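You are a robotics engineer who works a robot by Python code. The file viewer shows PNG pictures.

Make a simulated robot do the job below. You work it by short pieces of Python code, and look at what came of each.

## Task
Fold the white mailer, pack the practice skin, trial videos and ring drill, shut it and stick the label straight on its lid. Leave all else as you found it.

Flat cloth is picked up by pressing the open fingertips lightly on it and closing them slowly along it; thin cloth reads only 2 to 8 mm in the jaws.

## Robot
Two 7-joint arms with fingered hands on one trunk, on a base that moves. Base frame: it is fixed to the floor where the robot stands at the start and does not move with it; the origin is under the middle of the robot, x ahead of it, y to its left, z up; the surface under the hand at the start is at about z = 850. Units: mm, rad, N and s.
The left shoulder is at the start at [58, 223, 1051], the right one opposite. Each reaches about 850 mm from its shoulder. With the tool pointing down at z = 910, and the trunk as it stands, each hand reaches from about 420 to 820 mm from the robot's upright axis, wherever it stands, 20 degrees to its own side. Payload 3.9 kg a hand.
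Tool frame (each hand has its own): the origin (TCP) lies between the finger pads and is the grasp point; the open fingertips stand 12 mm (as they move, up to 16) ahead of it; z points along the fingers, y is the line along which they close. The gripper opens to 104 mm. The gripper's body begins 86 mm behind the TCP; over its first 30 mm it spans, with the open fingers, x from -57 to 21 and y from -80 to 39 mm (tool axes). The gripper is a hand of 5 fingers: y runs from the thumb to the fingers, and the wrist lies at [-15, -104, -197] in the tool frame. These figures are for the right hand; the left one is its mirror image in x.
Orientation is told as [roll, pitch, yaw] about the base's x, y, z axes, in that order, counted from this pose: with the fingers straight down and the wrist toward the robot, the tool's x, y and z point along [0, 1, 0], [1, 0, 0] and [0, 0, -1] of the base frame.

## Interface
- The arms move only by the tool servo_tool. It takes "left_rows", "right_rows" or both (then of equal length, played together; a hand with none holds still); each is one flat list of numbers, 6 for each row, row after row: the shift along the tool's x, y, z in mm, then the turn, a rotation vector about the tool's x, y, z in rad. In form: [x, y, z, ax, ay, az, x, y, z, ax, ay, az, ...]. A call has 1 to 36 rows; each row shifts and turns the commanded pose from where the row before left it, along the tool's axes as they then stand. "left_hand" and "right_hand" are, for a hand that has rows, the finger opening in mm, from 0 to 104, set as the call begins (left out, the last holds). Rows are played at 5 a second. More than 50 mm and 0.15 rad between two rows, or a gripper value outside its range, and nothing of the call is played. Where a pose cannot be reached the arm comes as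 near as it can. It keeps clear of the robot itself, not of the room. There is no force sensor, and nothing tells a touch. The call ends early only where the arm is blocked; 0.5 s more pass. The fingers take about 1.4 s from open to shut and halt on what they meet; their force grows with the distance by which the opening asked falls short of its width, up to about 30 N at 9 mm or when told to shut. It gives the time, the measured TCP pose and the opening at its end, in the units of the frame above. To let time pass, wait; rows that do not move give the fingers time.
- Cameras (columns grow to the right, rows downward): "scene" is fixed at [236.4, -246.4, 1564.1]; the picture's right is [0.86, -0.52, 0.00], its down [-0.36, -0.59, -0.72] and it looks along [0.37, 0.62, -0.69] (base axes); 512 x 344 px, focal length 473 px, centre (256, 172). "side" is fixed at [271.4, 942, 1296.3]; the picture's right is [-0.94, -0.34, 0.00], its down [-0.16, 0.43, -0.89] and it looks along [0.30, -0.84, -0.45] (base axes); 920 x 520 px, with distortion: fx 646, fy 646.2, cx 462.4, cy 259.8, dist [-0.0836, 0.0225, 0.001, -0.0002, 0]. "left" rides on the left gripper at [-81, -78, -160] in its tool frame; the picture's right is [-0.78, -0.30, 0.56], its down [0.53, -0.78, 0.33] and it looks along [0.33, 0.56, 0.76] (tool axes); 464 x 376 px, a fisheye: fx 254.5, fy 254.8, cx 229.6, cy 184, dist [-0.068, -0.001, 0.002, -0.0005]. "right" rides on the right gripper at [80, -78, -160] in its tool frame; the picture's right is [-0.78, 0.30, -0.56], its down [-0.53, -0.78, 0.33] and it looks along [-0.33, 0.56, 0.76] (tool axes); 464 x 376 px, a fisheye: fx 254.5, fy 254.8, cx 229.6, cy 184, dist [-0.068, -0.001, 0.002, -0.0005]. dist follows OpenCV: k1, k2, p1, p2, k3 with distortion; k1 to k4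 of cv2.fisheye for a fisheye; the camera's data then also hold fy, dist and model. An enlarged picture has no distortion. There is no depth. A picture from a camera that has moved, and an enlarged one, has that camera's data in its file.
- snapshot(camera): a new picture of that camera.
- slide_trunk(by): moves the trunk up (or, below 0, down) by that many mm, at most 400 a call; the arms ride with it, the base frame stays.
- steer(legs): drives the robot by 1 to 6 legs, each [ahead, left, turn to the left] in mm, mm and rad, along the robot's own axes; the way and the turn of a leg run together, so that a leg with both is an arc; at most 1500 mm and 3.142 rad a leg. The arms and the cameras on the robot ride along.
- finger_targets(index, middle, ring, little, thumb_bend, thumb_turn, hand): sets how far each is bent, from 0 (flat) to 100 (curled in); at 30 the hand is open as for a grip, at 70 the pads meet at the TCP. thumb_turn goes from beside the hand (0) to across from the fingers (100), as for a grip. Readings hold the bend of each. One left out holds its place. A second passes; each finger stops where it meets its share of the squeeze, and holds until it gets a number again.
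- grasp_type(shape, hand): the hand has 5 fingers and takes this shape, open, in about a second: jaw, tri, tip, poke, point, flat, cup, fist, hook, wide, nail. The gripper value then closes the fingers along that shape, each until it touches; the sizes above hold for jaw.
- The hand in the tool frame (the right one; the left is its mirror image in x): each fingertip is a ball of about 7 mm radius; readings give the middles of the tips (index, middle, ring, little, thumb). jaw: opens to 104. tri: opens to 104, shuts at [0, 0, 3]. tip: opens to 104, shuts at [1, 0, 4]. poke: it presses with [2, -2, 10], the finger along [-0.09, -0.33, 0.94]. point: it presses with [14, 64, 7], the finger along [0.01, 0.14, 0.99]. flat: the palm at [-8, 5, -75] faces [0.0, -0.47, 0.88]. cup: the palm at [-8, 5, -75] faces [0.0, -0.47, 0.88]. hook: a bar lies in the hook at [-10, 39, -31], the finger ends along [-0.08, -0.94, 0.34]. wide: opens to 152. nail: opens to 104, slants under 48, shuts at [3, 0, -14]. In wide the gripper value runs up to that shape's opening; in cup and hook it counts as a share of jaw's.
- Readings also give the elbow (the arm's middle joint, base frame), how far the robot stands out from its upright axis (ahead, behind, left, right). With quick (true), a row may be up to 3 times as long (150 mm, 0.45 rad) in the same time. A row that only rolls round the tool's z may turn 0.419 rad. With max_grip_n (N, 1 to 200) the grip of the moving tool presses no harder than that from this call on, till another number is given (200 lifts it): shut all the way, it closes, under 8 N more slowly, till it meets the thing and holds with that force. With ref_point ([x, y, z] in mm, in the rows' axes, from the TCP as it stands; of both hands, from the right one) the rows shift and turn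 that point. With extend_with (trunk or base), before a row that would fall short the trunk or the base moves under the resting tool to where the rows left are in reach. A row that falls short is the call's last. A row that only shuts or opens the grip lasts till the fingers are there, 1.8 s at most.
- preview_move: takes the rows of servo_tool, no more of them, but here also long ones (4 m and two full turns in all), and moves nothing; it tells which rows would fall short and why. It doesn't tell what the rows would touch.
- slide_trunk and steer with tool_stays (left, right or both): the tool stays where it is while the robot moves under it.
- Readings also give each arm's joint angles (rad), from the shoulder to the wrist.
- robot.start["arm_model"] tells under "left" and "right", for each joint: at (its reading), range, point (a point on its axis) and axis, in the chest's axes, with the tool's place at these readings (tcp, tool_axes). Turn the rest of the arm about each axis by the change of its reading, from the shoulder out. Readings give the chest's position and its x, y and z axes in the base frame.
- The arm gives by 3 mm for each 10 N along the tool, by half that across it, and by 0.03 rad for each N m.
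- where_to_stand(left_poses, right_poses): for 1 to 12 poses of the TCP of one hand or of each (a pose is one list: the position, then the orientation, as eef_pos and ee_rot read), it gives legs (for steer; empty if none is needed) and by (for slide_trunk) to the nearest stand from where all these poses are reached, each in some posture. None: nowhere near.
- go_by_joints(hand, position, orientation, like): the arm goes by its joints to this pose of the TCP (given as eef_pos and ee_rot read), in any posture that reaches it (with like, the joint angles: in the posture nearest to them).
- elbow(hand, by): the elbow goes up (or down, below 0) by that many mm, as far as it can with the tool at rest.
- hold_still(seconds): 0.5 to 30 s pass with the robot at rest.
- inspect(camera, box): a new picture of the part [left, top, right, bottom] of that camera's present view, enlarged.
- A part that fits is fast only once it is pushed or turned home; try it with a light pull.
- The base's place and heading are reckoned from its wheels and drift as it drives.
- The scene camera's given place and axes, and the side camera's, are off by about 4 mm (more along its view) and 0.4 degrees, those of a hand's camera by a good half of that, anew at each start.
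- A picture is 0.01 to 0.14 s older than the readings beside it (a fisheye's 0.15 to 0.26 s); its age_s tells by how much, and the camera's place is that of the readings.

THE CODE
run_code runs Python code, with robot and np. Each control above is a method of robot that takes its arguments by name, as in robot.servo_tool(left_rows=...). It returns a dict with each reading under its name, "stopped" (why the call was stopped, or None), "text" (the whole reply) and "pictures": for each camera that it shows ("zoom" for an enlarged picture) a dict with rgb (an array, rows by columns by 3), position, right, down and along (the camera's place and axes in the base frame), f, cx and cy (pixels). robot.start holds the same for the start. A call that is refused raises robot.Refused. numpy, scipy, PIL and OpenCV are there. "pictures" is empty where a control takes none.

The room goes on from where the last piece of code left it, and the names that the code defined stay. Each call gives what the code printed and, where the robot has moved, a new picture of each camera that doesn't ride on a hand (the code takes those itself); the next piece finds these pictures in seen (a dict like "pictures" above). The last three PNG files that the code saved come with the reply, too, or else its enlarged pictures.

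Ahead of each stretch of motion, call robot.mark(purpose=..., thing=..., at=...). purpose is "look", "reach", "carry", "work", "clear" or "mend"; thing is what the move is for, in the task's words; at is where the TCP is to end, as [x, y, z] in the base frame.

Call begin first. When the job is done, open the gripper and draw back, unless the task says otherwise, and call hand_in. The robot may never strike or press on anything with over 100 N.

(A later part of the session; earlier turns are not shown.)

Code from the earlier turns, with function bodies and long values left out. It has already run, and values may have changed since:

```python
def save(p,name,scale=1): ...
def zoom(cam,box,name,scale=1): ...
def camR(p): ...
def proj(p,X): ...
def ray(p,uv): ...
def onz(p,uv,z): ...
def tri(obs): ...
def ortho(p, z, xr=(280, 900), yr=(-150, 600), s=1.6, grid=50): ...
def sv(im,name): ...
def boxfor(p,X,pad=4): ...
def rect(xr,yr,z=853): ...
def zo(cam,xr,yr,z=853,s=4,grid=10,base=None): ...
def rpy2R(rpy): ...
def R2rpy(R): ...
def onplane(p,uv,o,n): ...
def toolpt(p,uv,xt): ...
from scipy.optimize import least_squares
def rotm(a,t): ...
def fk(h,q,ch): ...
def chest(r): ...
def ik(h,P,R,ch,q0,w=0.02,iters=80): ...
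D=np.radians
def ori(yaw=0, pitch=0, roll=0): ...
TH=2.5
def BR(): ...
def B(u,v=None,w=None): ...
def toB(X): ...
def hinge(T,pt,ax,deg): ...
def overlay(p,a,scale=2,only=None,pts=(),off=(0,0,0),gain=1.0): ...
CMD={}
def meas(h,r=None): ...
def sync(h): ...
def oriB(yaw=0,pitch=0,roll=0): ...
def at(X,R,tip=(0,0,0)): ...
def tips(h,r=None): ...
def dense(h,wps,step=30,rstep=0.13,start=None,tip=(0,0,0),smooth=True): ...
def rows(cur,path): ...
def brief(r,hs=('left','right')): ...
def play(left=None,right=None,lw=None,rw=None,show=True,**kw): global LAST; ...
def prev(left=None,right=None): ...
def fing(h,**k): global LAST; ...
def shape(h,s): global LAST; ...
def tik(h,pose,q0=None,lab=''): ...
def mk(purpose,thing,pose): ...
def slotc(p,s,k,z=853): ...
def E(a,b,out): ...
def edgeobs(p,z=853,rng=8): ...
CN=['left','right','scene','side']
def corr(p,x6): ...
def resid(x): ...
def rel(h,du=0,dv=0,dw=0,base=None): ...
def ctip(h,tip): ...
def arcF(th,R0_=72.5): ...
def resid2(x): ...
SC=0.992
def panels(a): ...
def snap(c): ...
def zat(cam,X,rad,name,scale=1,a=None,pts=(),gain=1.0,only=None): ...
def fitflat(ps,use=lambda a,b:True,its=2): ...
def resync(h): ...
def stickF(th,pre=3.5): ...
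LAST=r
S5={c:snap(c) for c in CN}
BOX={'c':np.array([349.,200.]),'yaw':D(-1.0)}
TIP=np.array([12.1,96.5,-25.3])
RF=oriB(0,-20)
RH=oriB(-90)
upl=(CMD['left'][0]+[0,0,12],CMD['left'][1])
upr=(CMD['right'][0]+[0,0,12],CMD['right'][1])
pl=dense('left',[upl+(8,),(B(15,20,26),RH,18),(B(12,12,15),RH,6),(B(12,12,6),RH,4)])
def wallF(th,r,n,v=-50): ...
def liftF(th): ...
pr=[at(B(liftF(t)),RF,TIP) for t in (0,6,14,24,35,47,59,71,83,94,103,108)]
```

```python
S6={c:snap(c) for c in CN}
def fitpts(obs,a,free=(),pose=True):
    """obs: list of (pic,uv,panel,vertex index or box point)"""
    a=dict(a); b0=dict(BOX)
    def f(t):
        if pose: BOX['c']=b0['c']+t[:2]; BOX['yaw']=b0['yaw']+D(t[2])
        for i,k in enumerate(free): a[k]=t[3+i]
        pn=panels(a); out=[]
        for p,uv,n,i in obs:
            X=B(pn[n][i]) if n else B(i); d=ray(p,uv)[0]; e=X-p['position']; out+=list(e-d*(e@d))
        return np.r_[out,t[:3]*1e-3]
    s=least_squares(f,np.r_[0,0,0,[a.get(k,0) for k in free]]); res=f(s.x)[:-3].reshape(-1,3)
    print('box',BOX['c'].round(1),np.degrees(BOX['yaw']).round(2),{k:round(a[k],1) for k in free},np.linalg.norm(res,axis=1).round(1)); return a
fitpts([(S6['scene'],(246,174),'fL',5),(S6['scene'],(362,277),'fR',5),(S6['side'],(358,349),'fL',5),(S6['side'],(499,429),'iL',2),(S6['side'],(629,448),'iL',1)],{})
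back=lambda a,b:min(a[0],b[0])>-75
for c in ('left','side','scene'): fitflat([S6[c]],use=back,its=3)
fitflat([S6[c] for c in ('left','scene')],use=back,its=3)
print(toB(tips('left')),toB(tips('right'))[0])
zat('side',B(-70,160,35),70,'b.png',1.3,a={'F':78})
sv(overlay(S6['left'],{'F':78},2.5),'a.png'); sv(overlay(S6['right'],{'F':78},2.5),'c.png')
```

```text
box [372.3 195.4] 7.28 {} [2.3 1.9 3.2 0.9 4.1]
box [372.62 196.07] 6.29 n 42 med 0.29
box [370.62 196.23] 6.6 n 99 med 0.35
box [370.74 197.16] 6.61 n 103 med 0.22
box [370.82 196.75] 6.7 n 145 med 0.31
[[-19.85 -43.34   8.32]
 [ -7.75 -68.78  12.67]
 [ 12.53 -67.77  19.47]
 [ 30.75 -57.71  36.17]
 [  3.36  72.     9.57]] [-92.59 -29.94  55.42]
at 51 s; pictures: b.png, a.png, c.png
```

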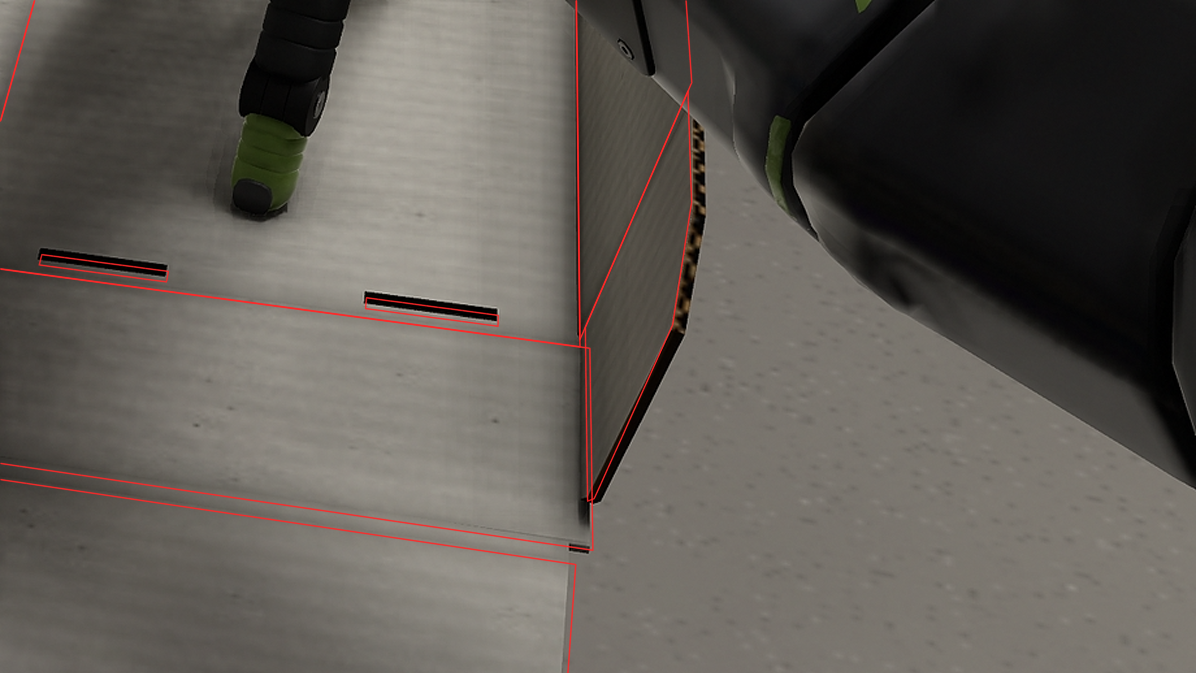

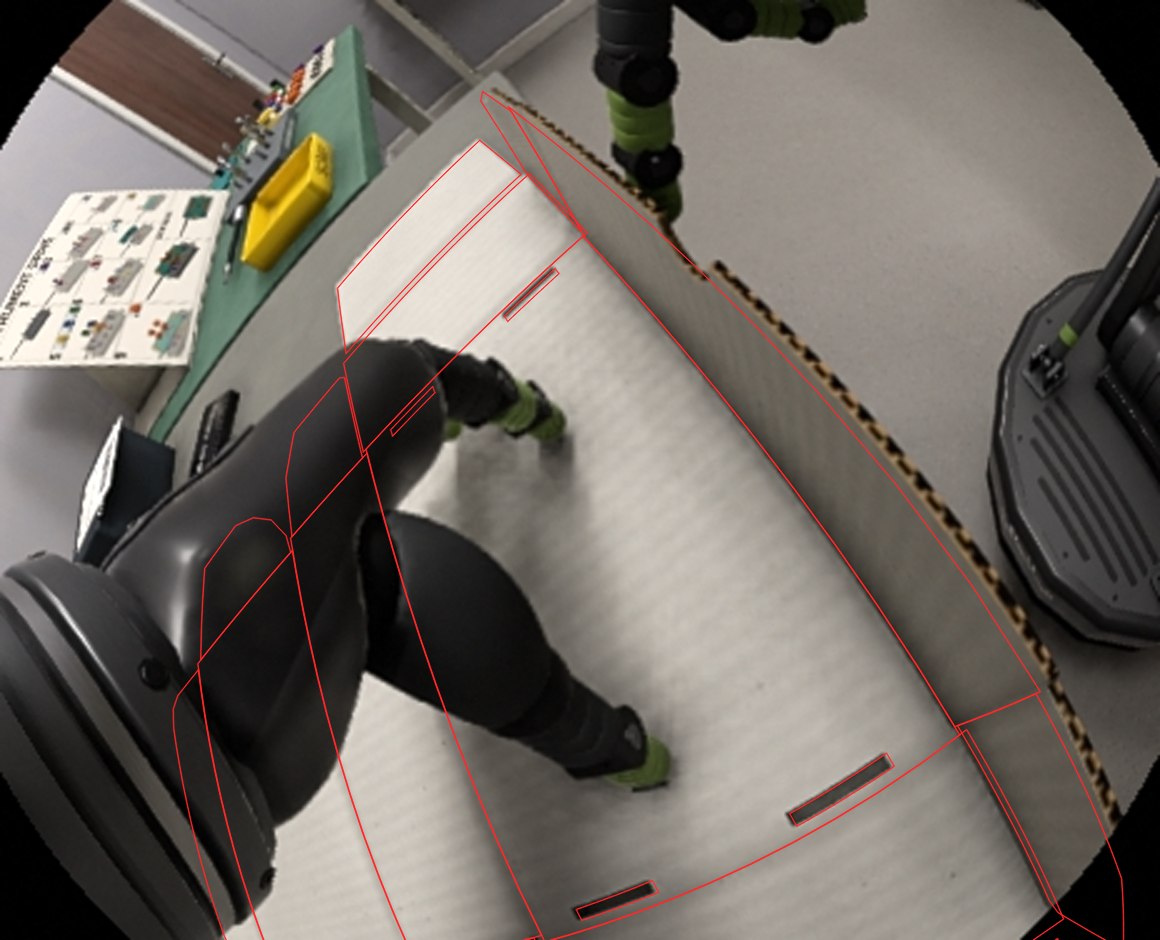

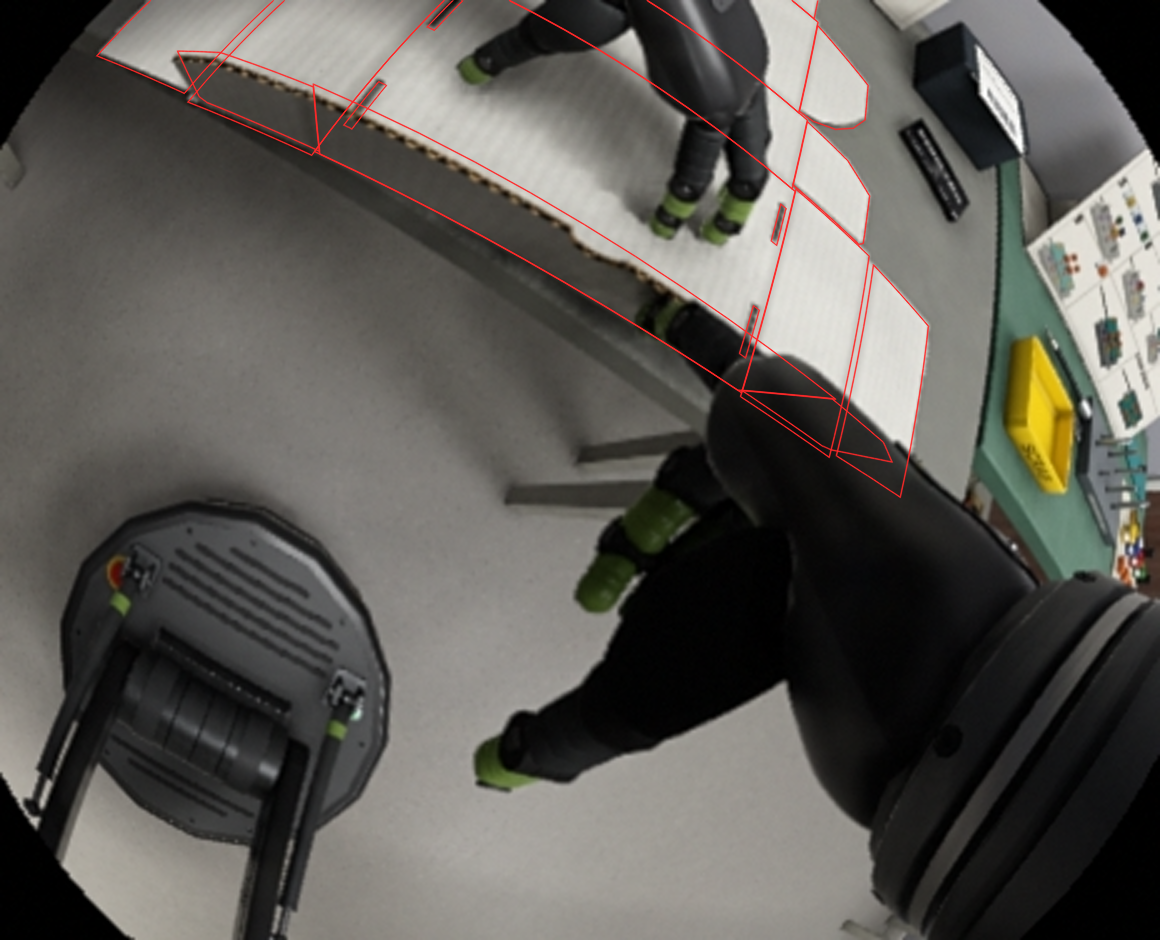

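```python
RF=oriB(0,-24)
print(ctip('right',TIP))
pr=dense('right',[at(B(-122,-25,52),oriB(-4,-22),TIP),at(B(-138,22,44),RF,TIP)],tip=TIP,step=16)
mk('mend','white mailer, front wall',pr[-1])
play(None,pr); print(toB(tips('right'))[0],LAST['right_fingertips'][0])
S6={c:snap(c) for c in CN}; fitflat([S6[c] for c in ('left','scene')],use=back,its=3)
pz=zat('side',B(-90,160,25),60,'b.png',1.3,a={'F':45})
sv(overlay(S6['left'],{'F':45},2.5),'a.png')
```

```text
[-89.31 -34.96  57.23]
t 52.4 stopped None
  right box [-235.4   10.4   58.6] rpy [-0.1 23.3  6.5] meas-cmd [ 1.   0.5 -1.5] [-0.  -0.7 -0.2] w 143.4 bend [0.0, 72.0, 72.0, 72.0, 34.0, 97.0] q [ 1.66  0.4  -1.85  2.27  1.21 -1.39  1.81]
[-136.97   22.36   43.6 ] [12.3, 96.3, -25.2]
box [373.7  195.15] 8.41 n 146 med 0.28
at 52 s; pictures: scene, side, b.png, a.png
```

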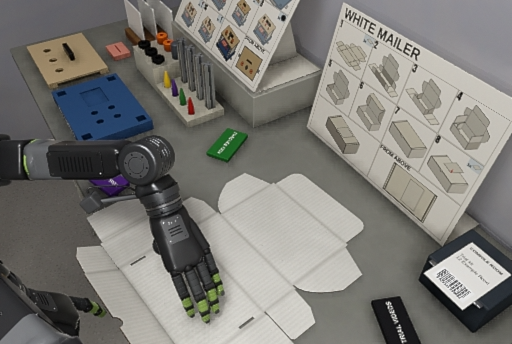

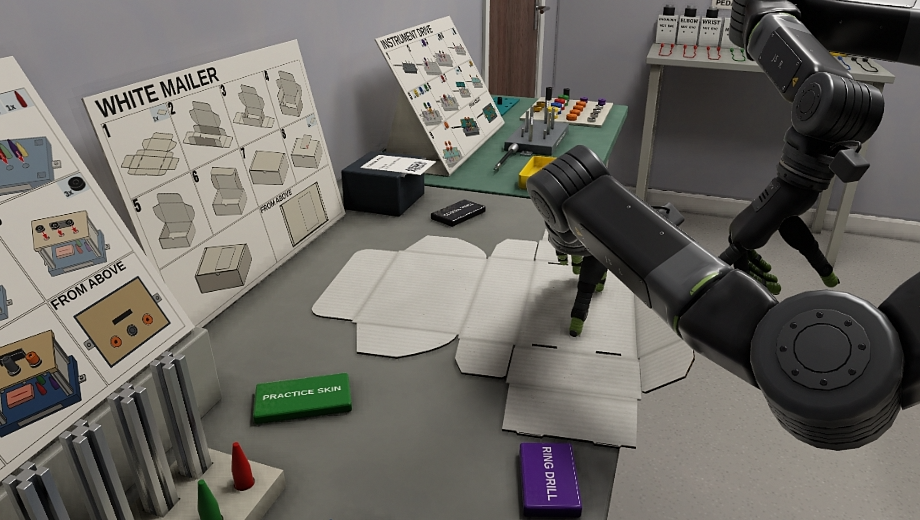

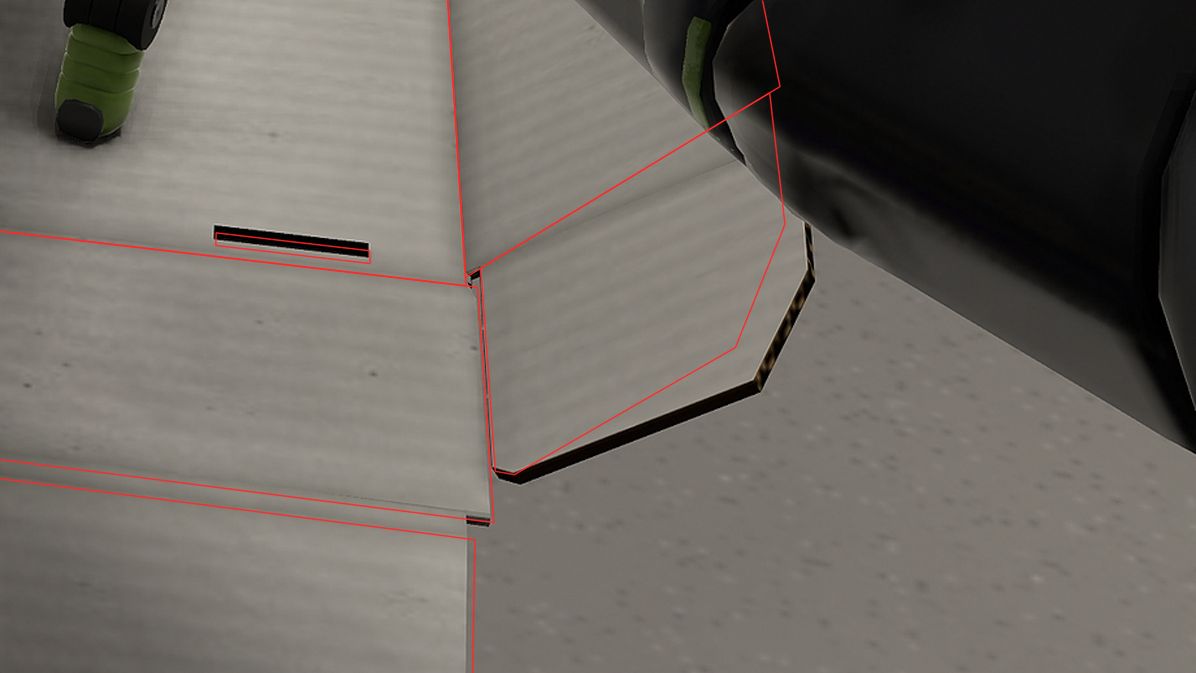

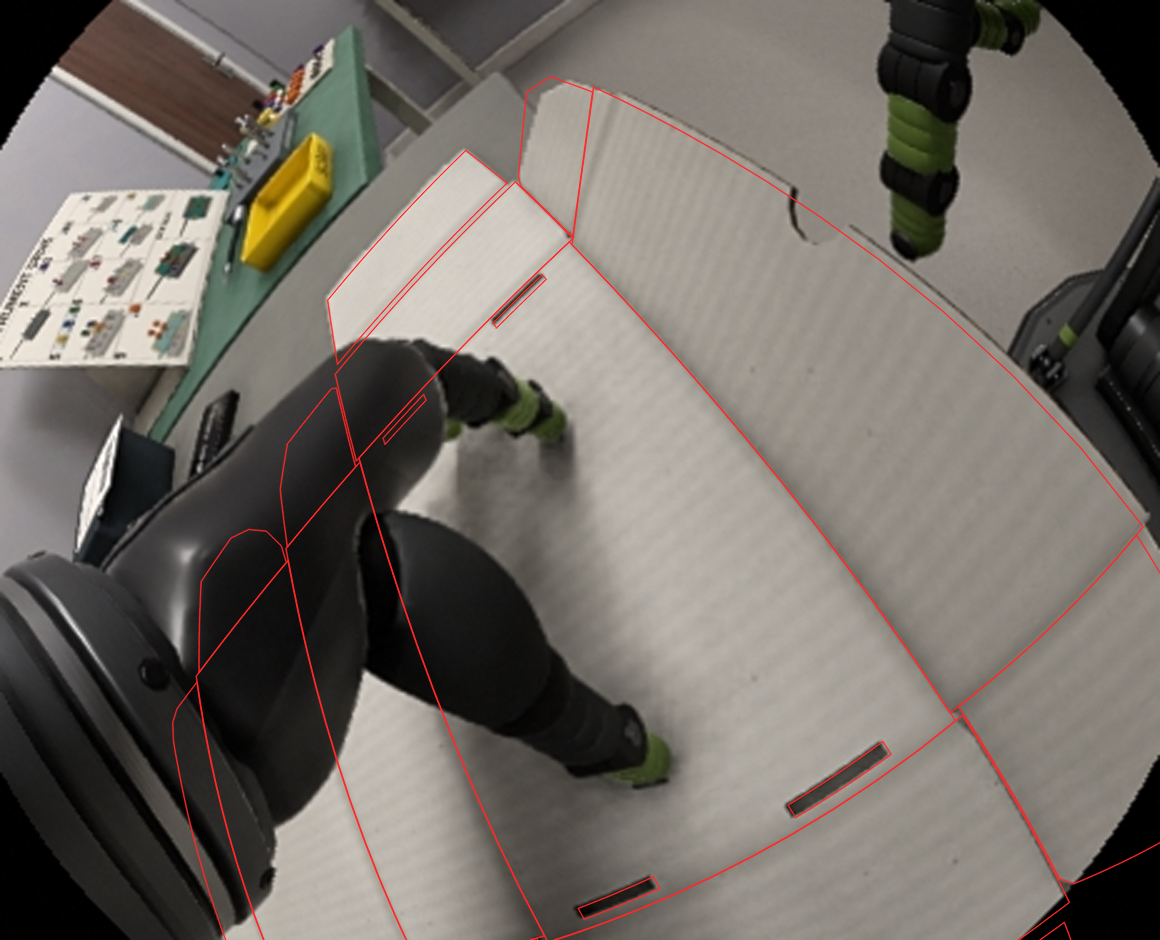

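```python
RH=oriB(-90,-1); RF=oriB(0,-26)
upl=(CMD['left'][0]+[0,0,10],CMD['left'][1])
pl=dense('left',[upl+(10,),(B(26,15,16),RH,20),(B(26,15,2.5),RH,7)])
def liftF(th,v=22):
    if th<=60: return wallF(th,71.9,1.25,v)+[-2.5,0,-9]
    return wallF(th,np.interp(th,[60,100],[65,64]),7.5,v)
pr=dense('right',[at(B(liftF(30)),RF,TIP)],tip=TIP,step=6); pr+=[pr[-1]]*(len(pl)-len(pr))
pr+=[at(B(liftF(t)),RF,TIP) for t in (45,65,88,110,128,140)]
prev(pl,pr)
mk('work','white mailer, front wall',pr[-1])
play(pl,pr); print(toB(tips('right'))[0],LAST['right_fingertips'][0],toB(tips('left')))
S6={c:snap(c) for c in CN}; fitflat([S6[c] for c in ('left','scene')],use=back,its=3)
pz=zat('side',B(-50,160,25),60,'b.png',1.3,a={'F':130})
sv(overlay(S6['left'],{'F':130},2.5),'a.png')
```

```text
every row is in reach
left fingertips at the last pose, as now bent (base frame): [[401.0, 155.0, 849.0], [421.0, 133.0, 853.0], [439.0, 140.0, 859.0], [454.0, 155.0, 876.0], [391.0, 272.0, 852.0]]
right fingertips at the last pose, as now bent (base frame): [[344.0, 213.0, 899.0], [254.0, 177.0, 916.0], [257.0, 161.0, 919.0], [266.0, 148.0, 928.0], [196.0, 179.0, 941.0]]
t 55.1 stopped None
  left box [27.7 14.6  9.8] rpy [  0.6   0.3 -81.4] meas-cmd [ 1.7 -0.4  7.3] [-0.6 -0.7  0.2] w 101.9 bend [31.0, 16.0, 16.0, 17.0, 33.0, 98.0] q [ 1.02  0.24 -0.92  1.17  1.29 -1.26 -0.78]
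  right box [-126.     9.9   68.8] rpy [-0.1 25.4  8.4] meas-cmd [-1.7 -0.   1.1] [ 0.  -0.6  0. ] w 138.6 bend [3.0, 72.0, 72.0, 72.0, 34.0, 97.0] q [ 1.69  0.39 -1.82  1.86  1.39 -1.29  1.36]
[-34.36  20.32  46.12] [10.4, 92.5, -18.9] [[ 22.29 -44.46   7.69]
 [ 38.44 -67.72  11.51]
 [ 58.36 -63.98  18.43]
 [ 74.94 -51.61  35.27]
 [ 28.82  72.47   7.96]]
box [374.99 194.72] 8.34 n 115 med 0.35
at 55 s; pictures: scene, side, b.png, a.png
```

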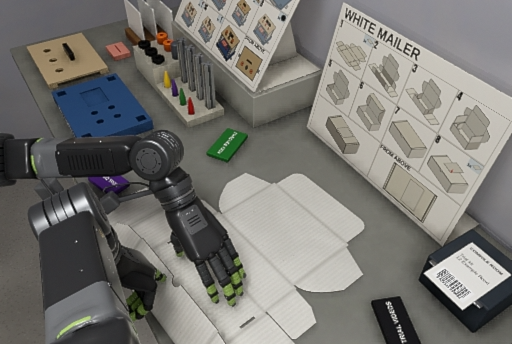

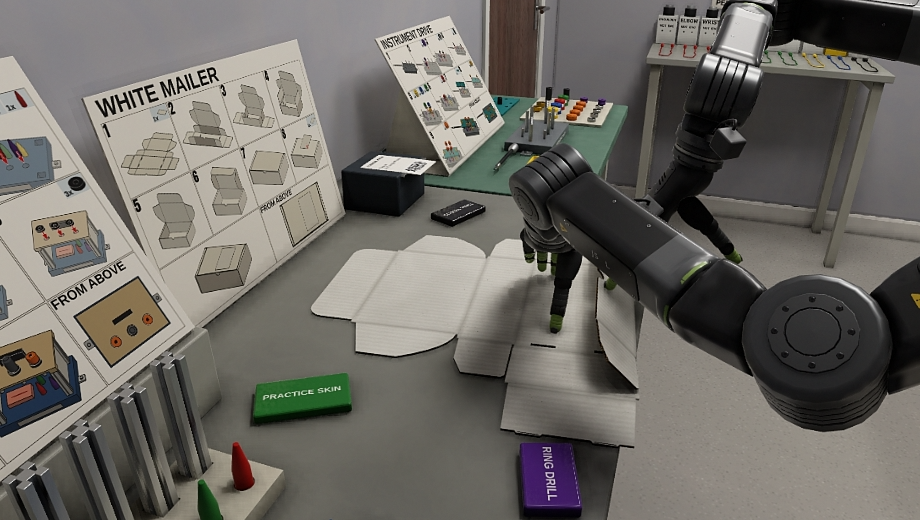

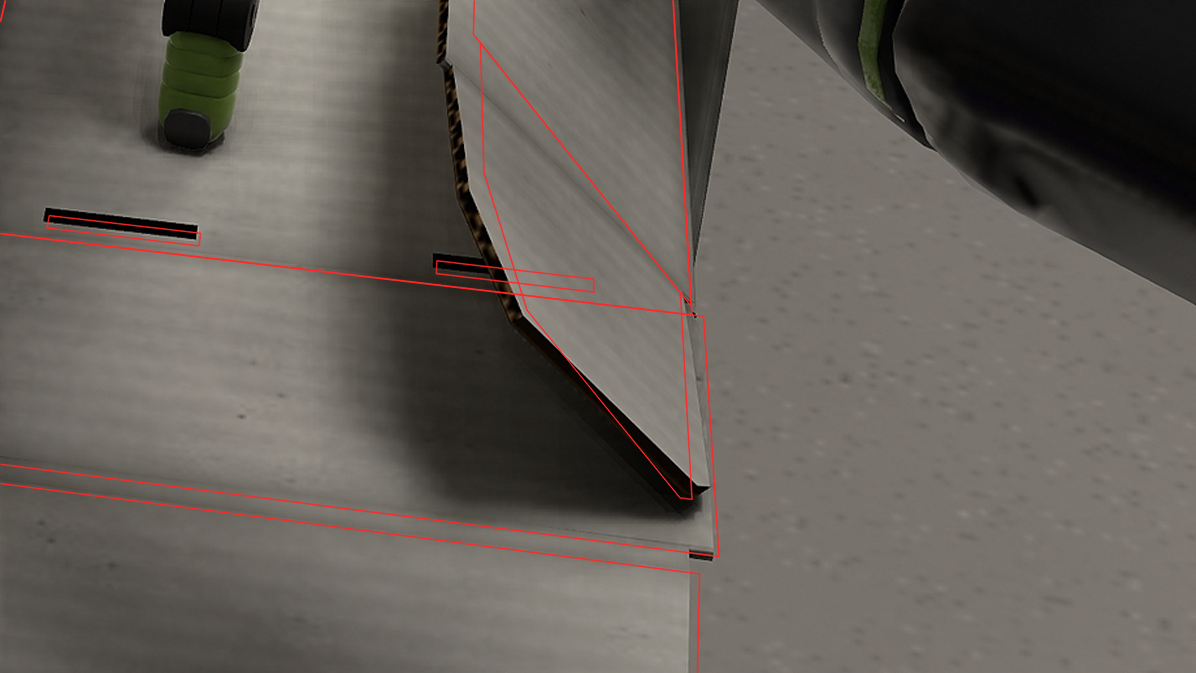

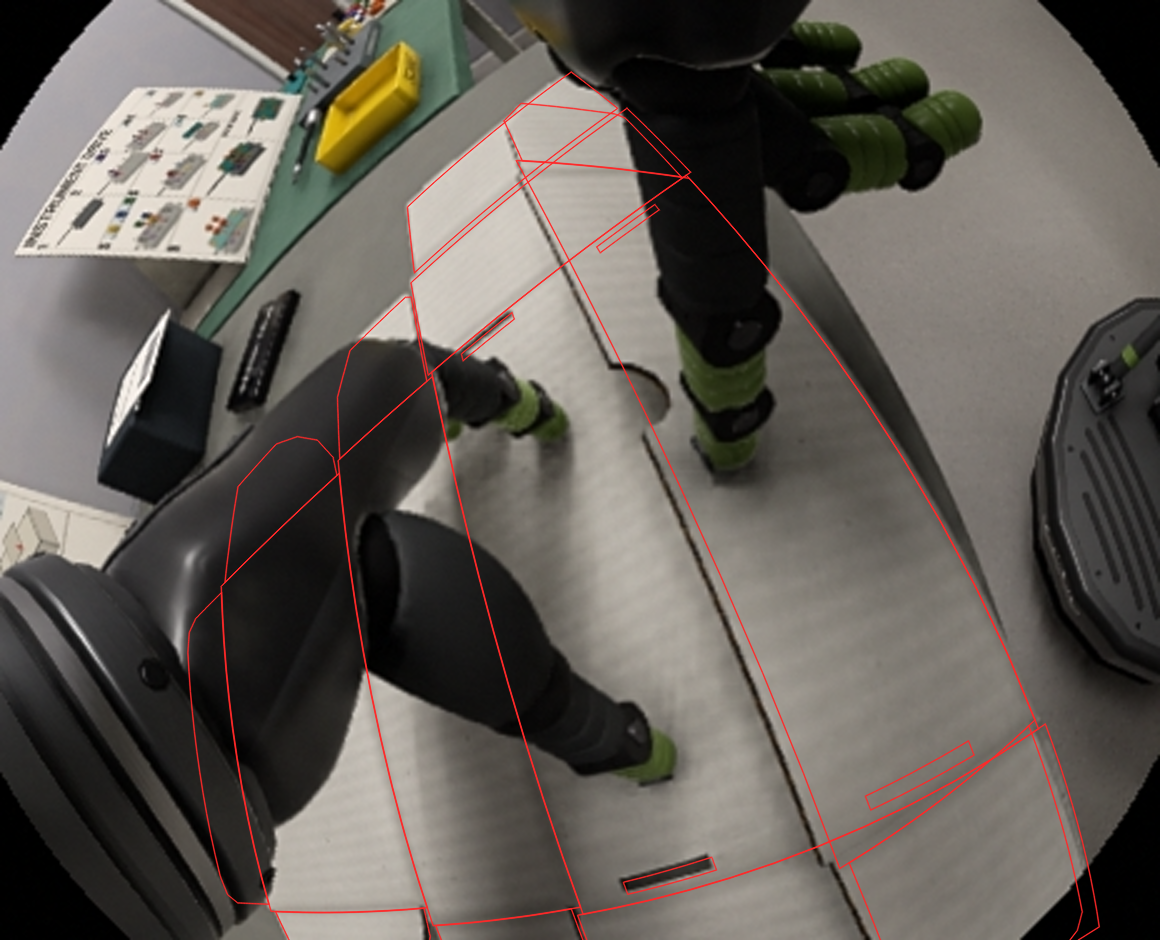

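```python
pr=[at(B(liftF(t)),RF,TIP) for t in (128,112,96,82)]
mk('clear','white mailer, front wall',pr[-1])
play(None,pr); print(toB(tips('right'))[0],LAST['right_fingertips'][0])
S6={c:snap(c) for c in CN}; fitflat([S6[c] for c in ('left','scene')],use=back,its=3)
pz=zat('side',B(-70,160,25),60,'b.png',1.3,a={'F':90})
sv(overlay(S6['left'],{'F':90},2.5),'a.png')
```

```text
t 56.6 stopped None
  right box [-185.    11.    82.3] rpy [-0.1 25.4  8.4] meas-cmd [-0.1  1.3 -1.3] [ 0.  -0.6 -0. ] w 147.6 bend [0.0, 72.0, 72.0, 72.0, 34.0, 97.0] q [ 1.72  0.44 -1.8   2.09  1.37 -1.35  1.53]
[-82.15  22.41  65.12] [11.3, 100.3, -28.7]
box [375.1  194.59] 8.36 n 154 med 0.47
at 57 s; pictures: scene, side, b.png, a.png
```

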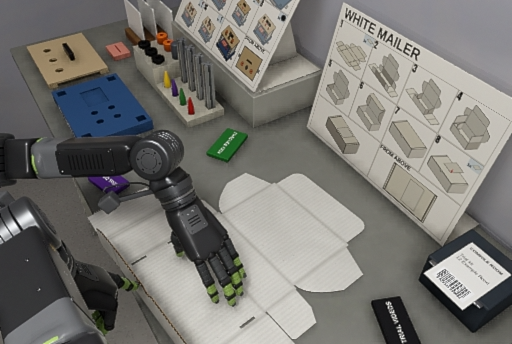

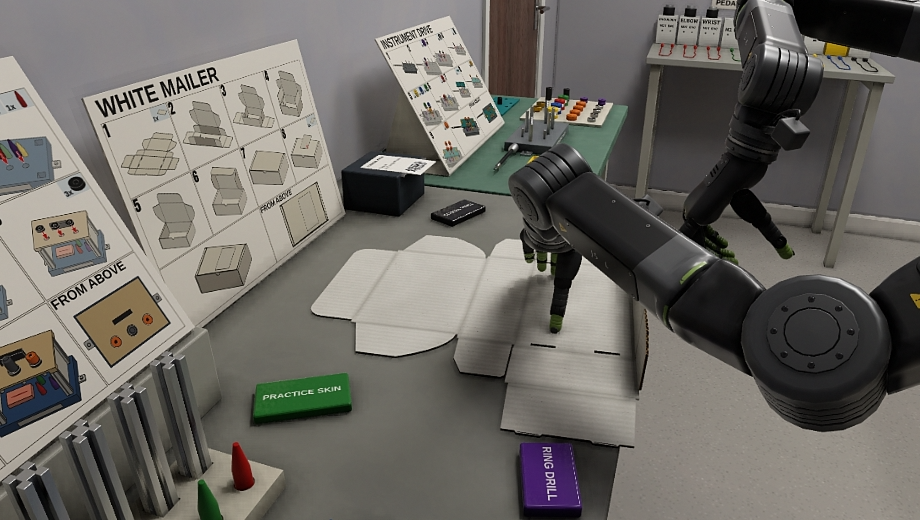

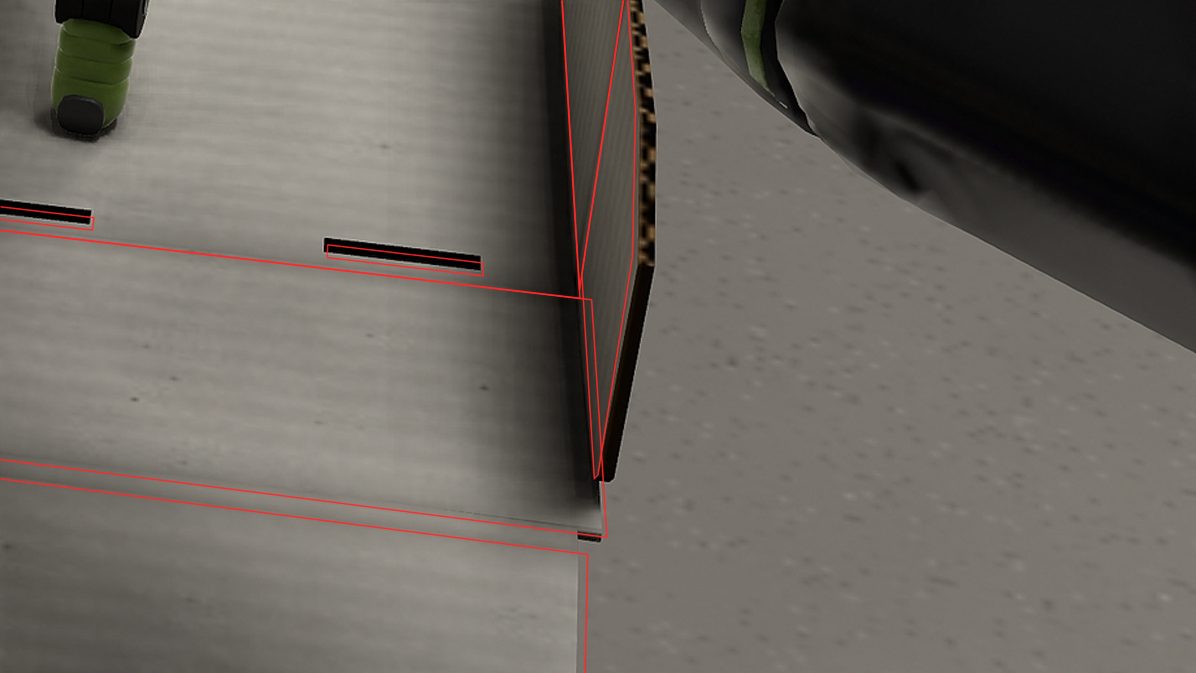

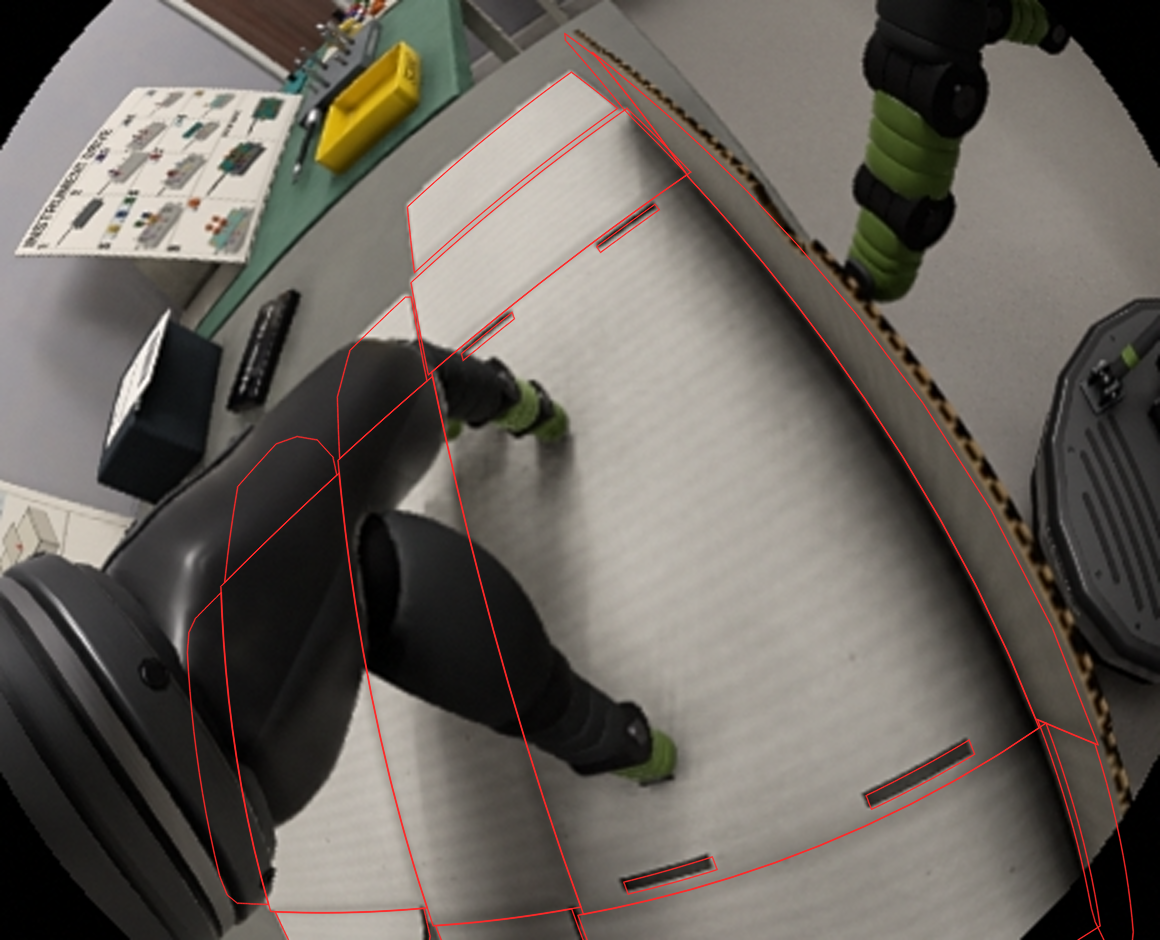

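```python
pr=dense('right',[at(B(-104,5,62),RF,TIP),at(B(-118,-25,62),RF,TIP)],tip=TIP,step=18)
mk('clear','white mailer, front wall',pr[-1])
play(None,pr); print(toB(tips('right'))[0],LAST['right_fingertips'][0])
# model: creases hinge on the inner face
import inspect as _i
def panels(a):
    g=lambda k:a.get(k,0); h=TH; I=np.eye(4); out={}; k_=SC
    def add(n,T,pl): out[n]=(np.c_[np.array(pl,float)*k_,np.full(len(pl),h),np.ones(len(pl))]@T.T)[:,:3]
    def hg(T,u,v,ax,d): return hinge(T,[u*k_,v*k_,h],ax,d)
    add('base',I,[(-71.3,-116),(-71.3,116),(71.3,116),(71.3,-116)])
    Tf=hg(I,-71.3,0,[0,1,0],g('F')); Tb=hg(I,71.3,0,[0,-1,0],g('B'))
    add('F',Tf,[(-71.3,-113.2),(-143.8,-113.2),(-143.8,113.2),(-71.3,113.2)])
    add('B',Tb,[(71.3,-113.2),(143,-113.2),(143,113.2),(71.3,113.2)])
    Tl=hg(Tb,143,0,[0,-1,0],g('lid')); add('lid',Tl,[(143,-105),(283,-105),(283,105),(143,105)])
    add('tuck',hg(Tl,283,0,[0,-1,0],g('tuck')),[(283,-100.5),(330,-100.5),(344,-95),(349,-81),(349,81),(344,95),(330,100.5),(283,100.5)])
    for s,n in [(1,'L'),(-1,'R')]:
        ear=lambda k:[(k*75,s*113.2),(k*75,s*177),(k*79,s*181),(k*126,s*181),(k*139.5,s*155),(k*141.5,s*113.2)]
        add('eF'+n,hg(Tf,0,s*113.2,[s,0,0],g('eF'+n)),ear(-1)); add('eB'+n,hg(Tb,0,s*113.2,[s,0,0],g('eB'+n)),ear(1))
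        To=hg(I,0,s*116,[s,0,0],g('o'+n)); add('o'+n,To,[(-73.5,s*116),(-73.5,s*188.5),(73.5,s*188.5),(73.5,s*116)])
        Ts=hg(To,0,s*188.5,[s,0,0],g('i'+n)/2); Ti=hg(Ts,0,s*194,[s,0,0],g('i'+n)/2)
        add('i'+n,Ti,[(-70,s*194),(-66.5,s*265),(66.5,s*265),(70,s*194)])
        add('f'+n,hg(Tl,0,s*105,[s,0,0],g('f'+n)),[(145,s*105),(147,s*118),(160,s*139),(180,s*156),(204,s*167.5),(256,s*167.5),(277,s*105)])
        for k in (1,-1): add('slot'+n+str(k),I,[(k*23,s*107.8),(k*23,s*112.2),(k*53,s*112.2),(k*53,s*107.8)])
    return out
S6={c:snap(c) for c in CN}
pz=zat('side',B(-70,160,25),60,'b.png',1.3,a={'F':85})
sv(overlay(S6['left'],{'F':85},2.5),'a.png')
```

```text
t 58.8 stopped None
  right box [-216.2  -36.6   78.5] rpy [-0.1 25.3  8.4] meas-cmd [-0.4  0.5 -3.1] [ 0.  -0.7  0. ] w 142.7 bend [1.0, 72.0, 72.0, 72.0, 34.0, 97.0] q [ 1.74  0.61 -1.85  2.25  1.33 -1.33  1.53]
[-119.34  -25.72   59.52] [10.8, 95.7, -24.3]
at 59 s; pictures: scene, side, b.png, a.png
```

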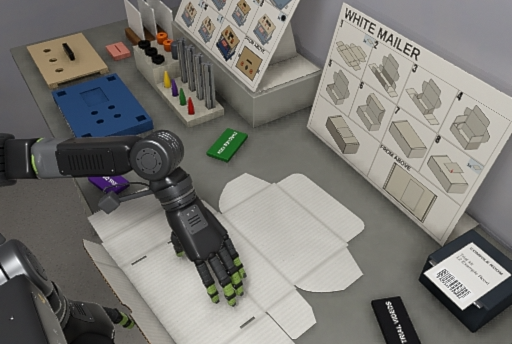

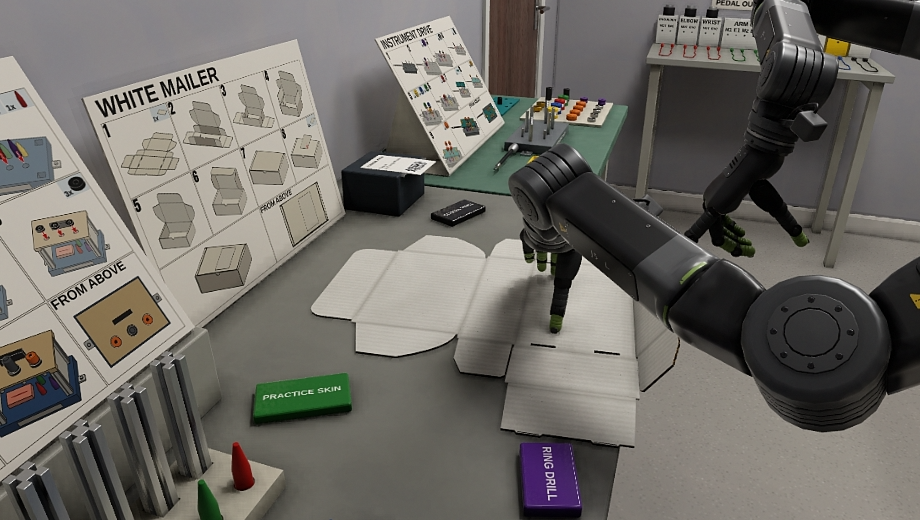

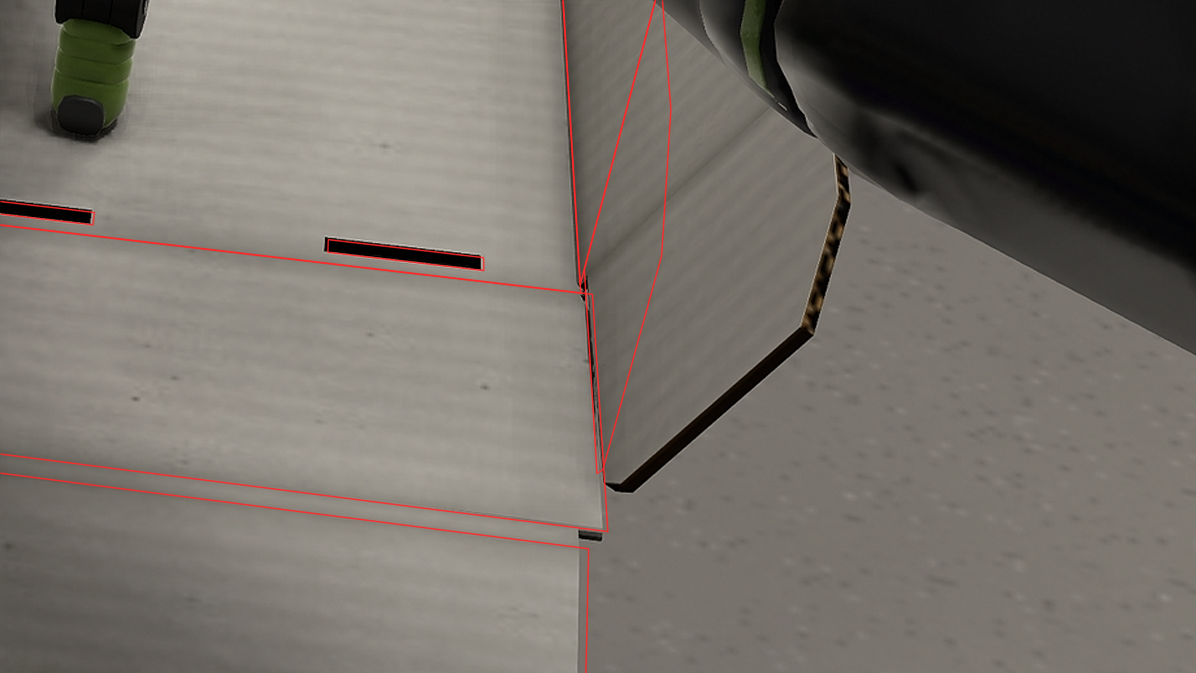

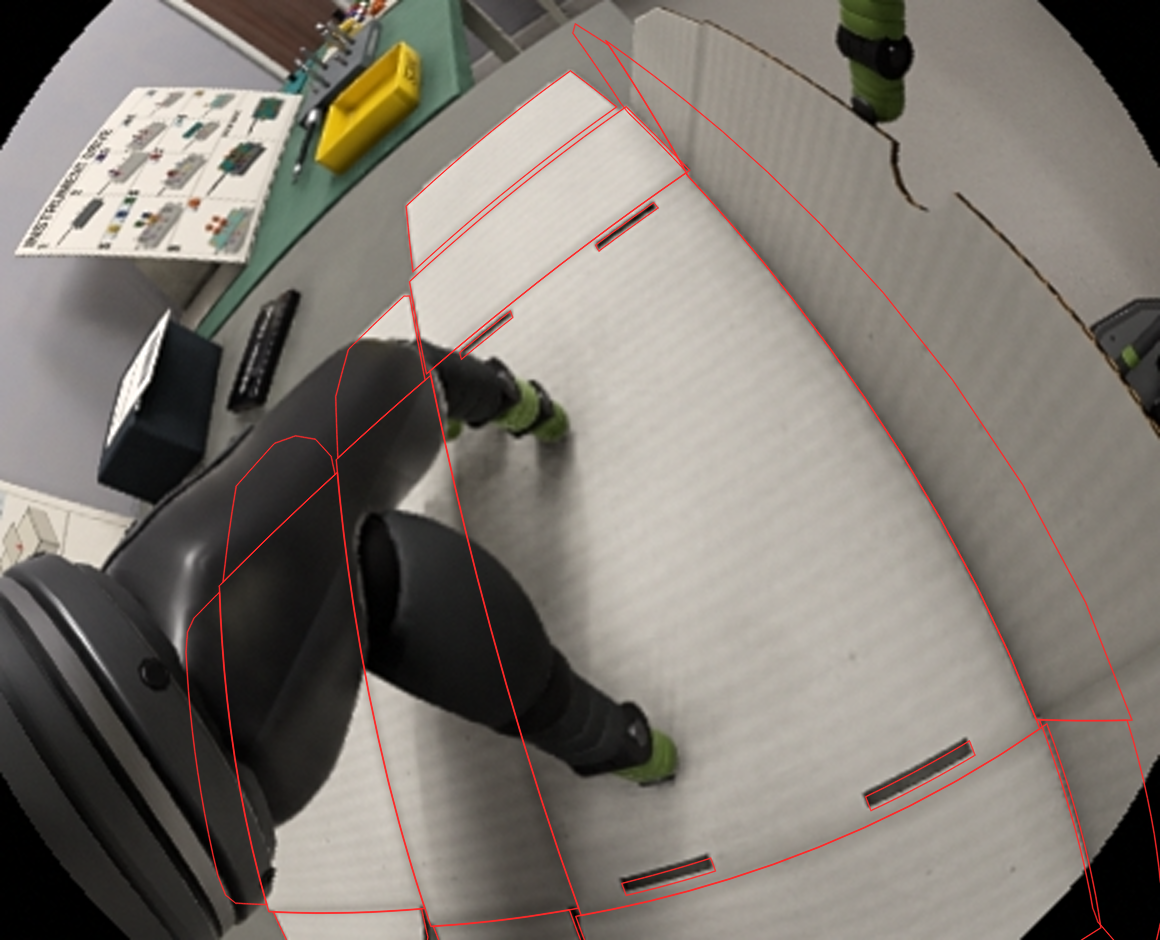

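```python
A=fitpts([(pz,np.array((803,326))/1.3,'eFL',3),(pz,np.array((838,199))/1.3,'eFL',4),(S6['left'],np.array((706,22))/2.5,'F',1)],{'F':55},free=['F','eFL'],pose=False)
A=fitpts([(pz,np.array((803,326))/1.3,'eFL',3),(pz,np.array((838,199))/1.3,'eFL',4),(S6['left'],np.array((706,22))/2.5,'F',1)],{'F':55},free=['F'],pose=False)
zat('left',tips('right')[0],22,'a.png',2)
zat('right',tips('right')[0],30,'b.png',2)
zat('scene',tips('right')[0],30,'c.png',2)
```

```text
box [375.1 194.6] 8.36 {'F': np.float64(54.5), 'eFL': np.float64(1.4)} [1.8 3.3 2.5]
box [375.1 194.6] 8.36 {'F': np.float64(55.3)} [1.8 3.4 2.7]
at 59 s; pictures: a.png, b.png, c.png
```

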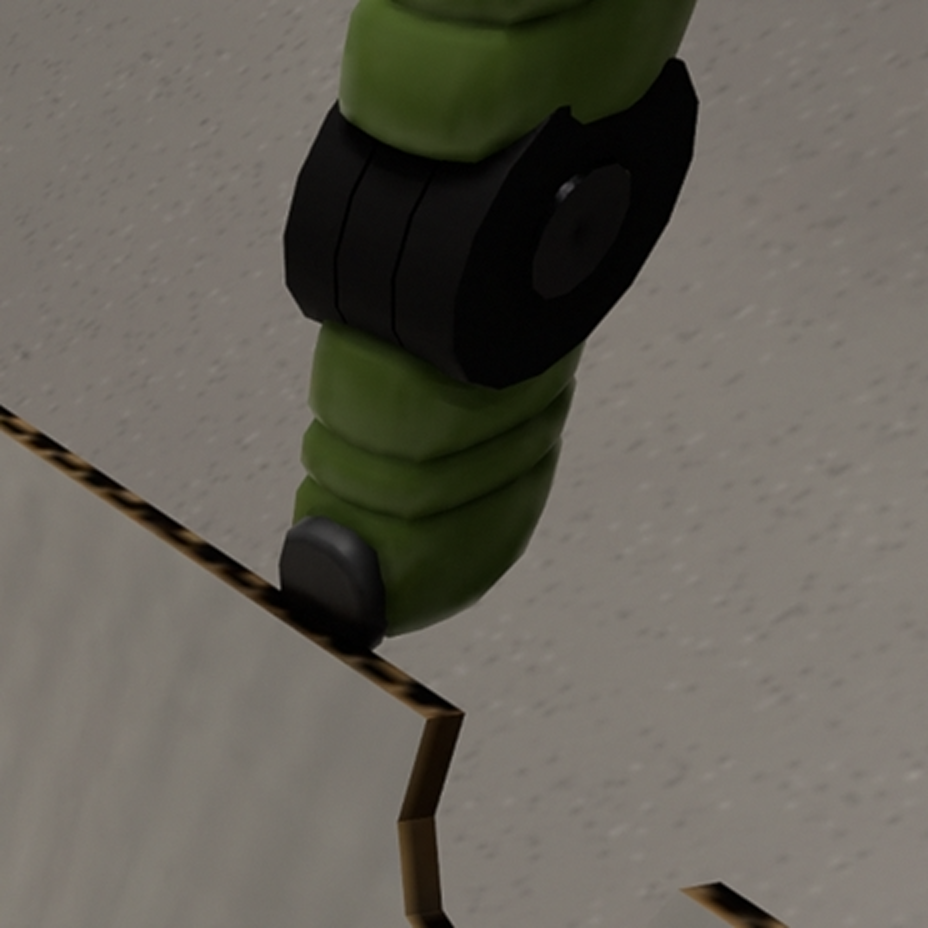

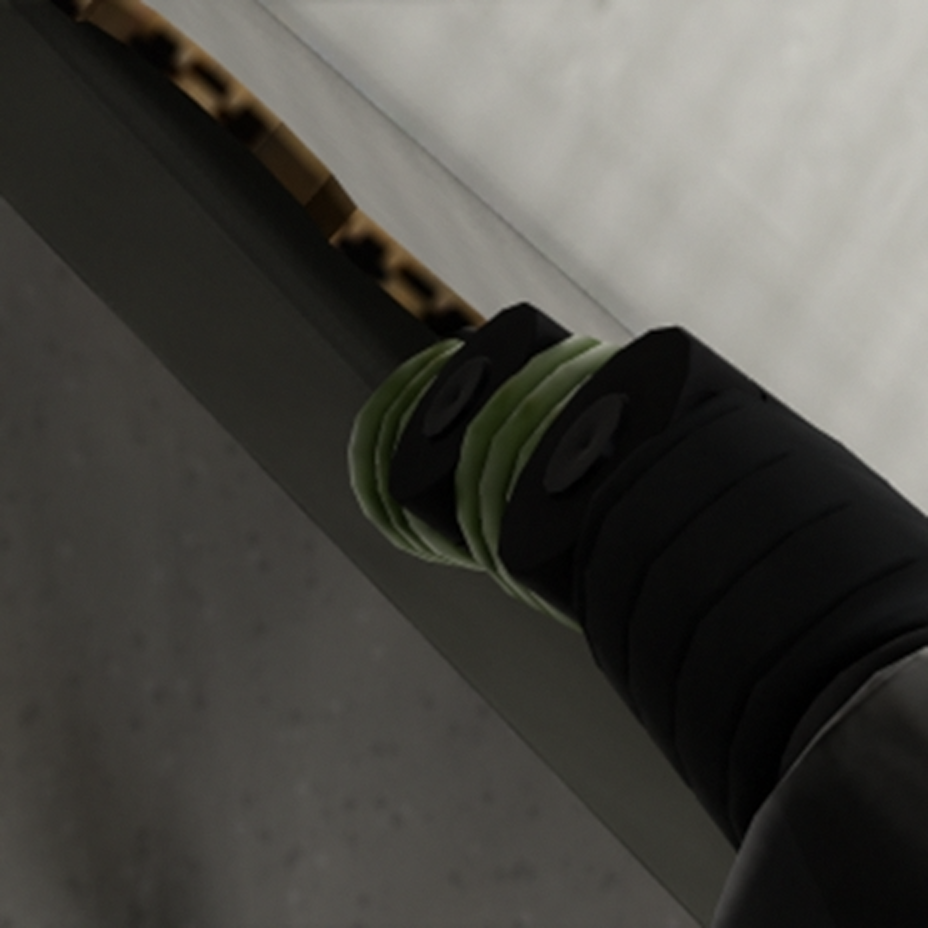

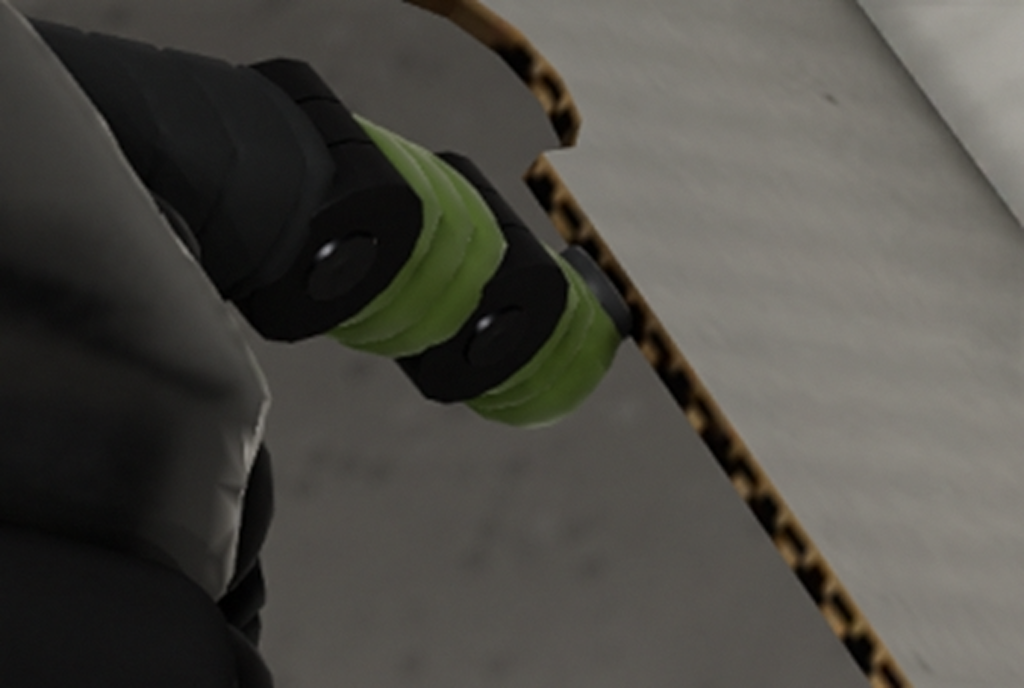

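```python
pr=dense('right',[at(B(-150,-50,55),RF,TIP)],tip=TIP,step=14)
mk('clear','white mailer, front wall',pr[-1])
play(None,pr); print(toB(tips('right'))[0])
pz=zat('side',B(-95,160,25),60,'b.png',1.3,a={'F':40})
sv(overlay(snap('left'),{'F':40},2.5),'a.png')
```

```text
t 60.0 stopped None
  right box [-248.5  -63.4   72.8] rpy [ 0.1 25.3  8.4] meas-cmd [-0.6 -1.3 -1.8] [ 0.1 -0.7 -0.1] w 143.2 bend [0.0, 72.0, 72.0, 72.0, 34.0, 97.0] q [ 1.75  0.71 -1.89  2.38  1.27 -1.33  1.56]
[-150.89  -52.66   54.08]
at 60 s; pictures: scene, side, b.png, a.png
```

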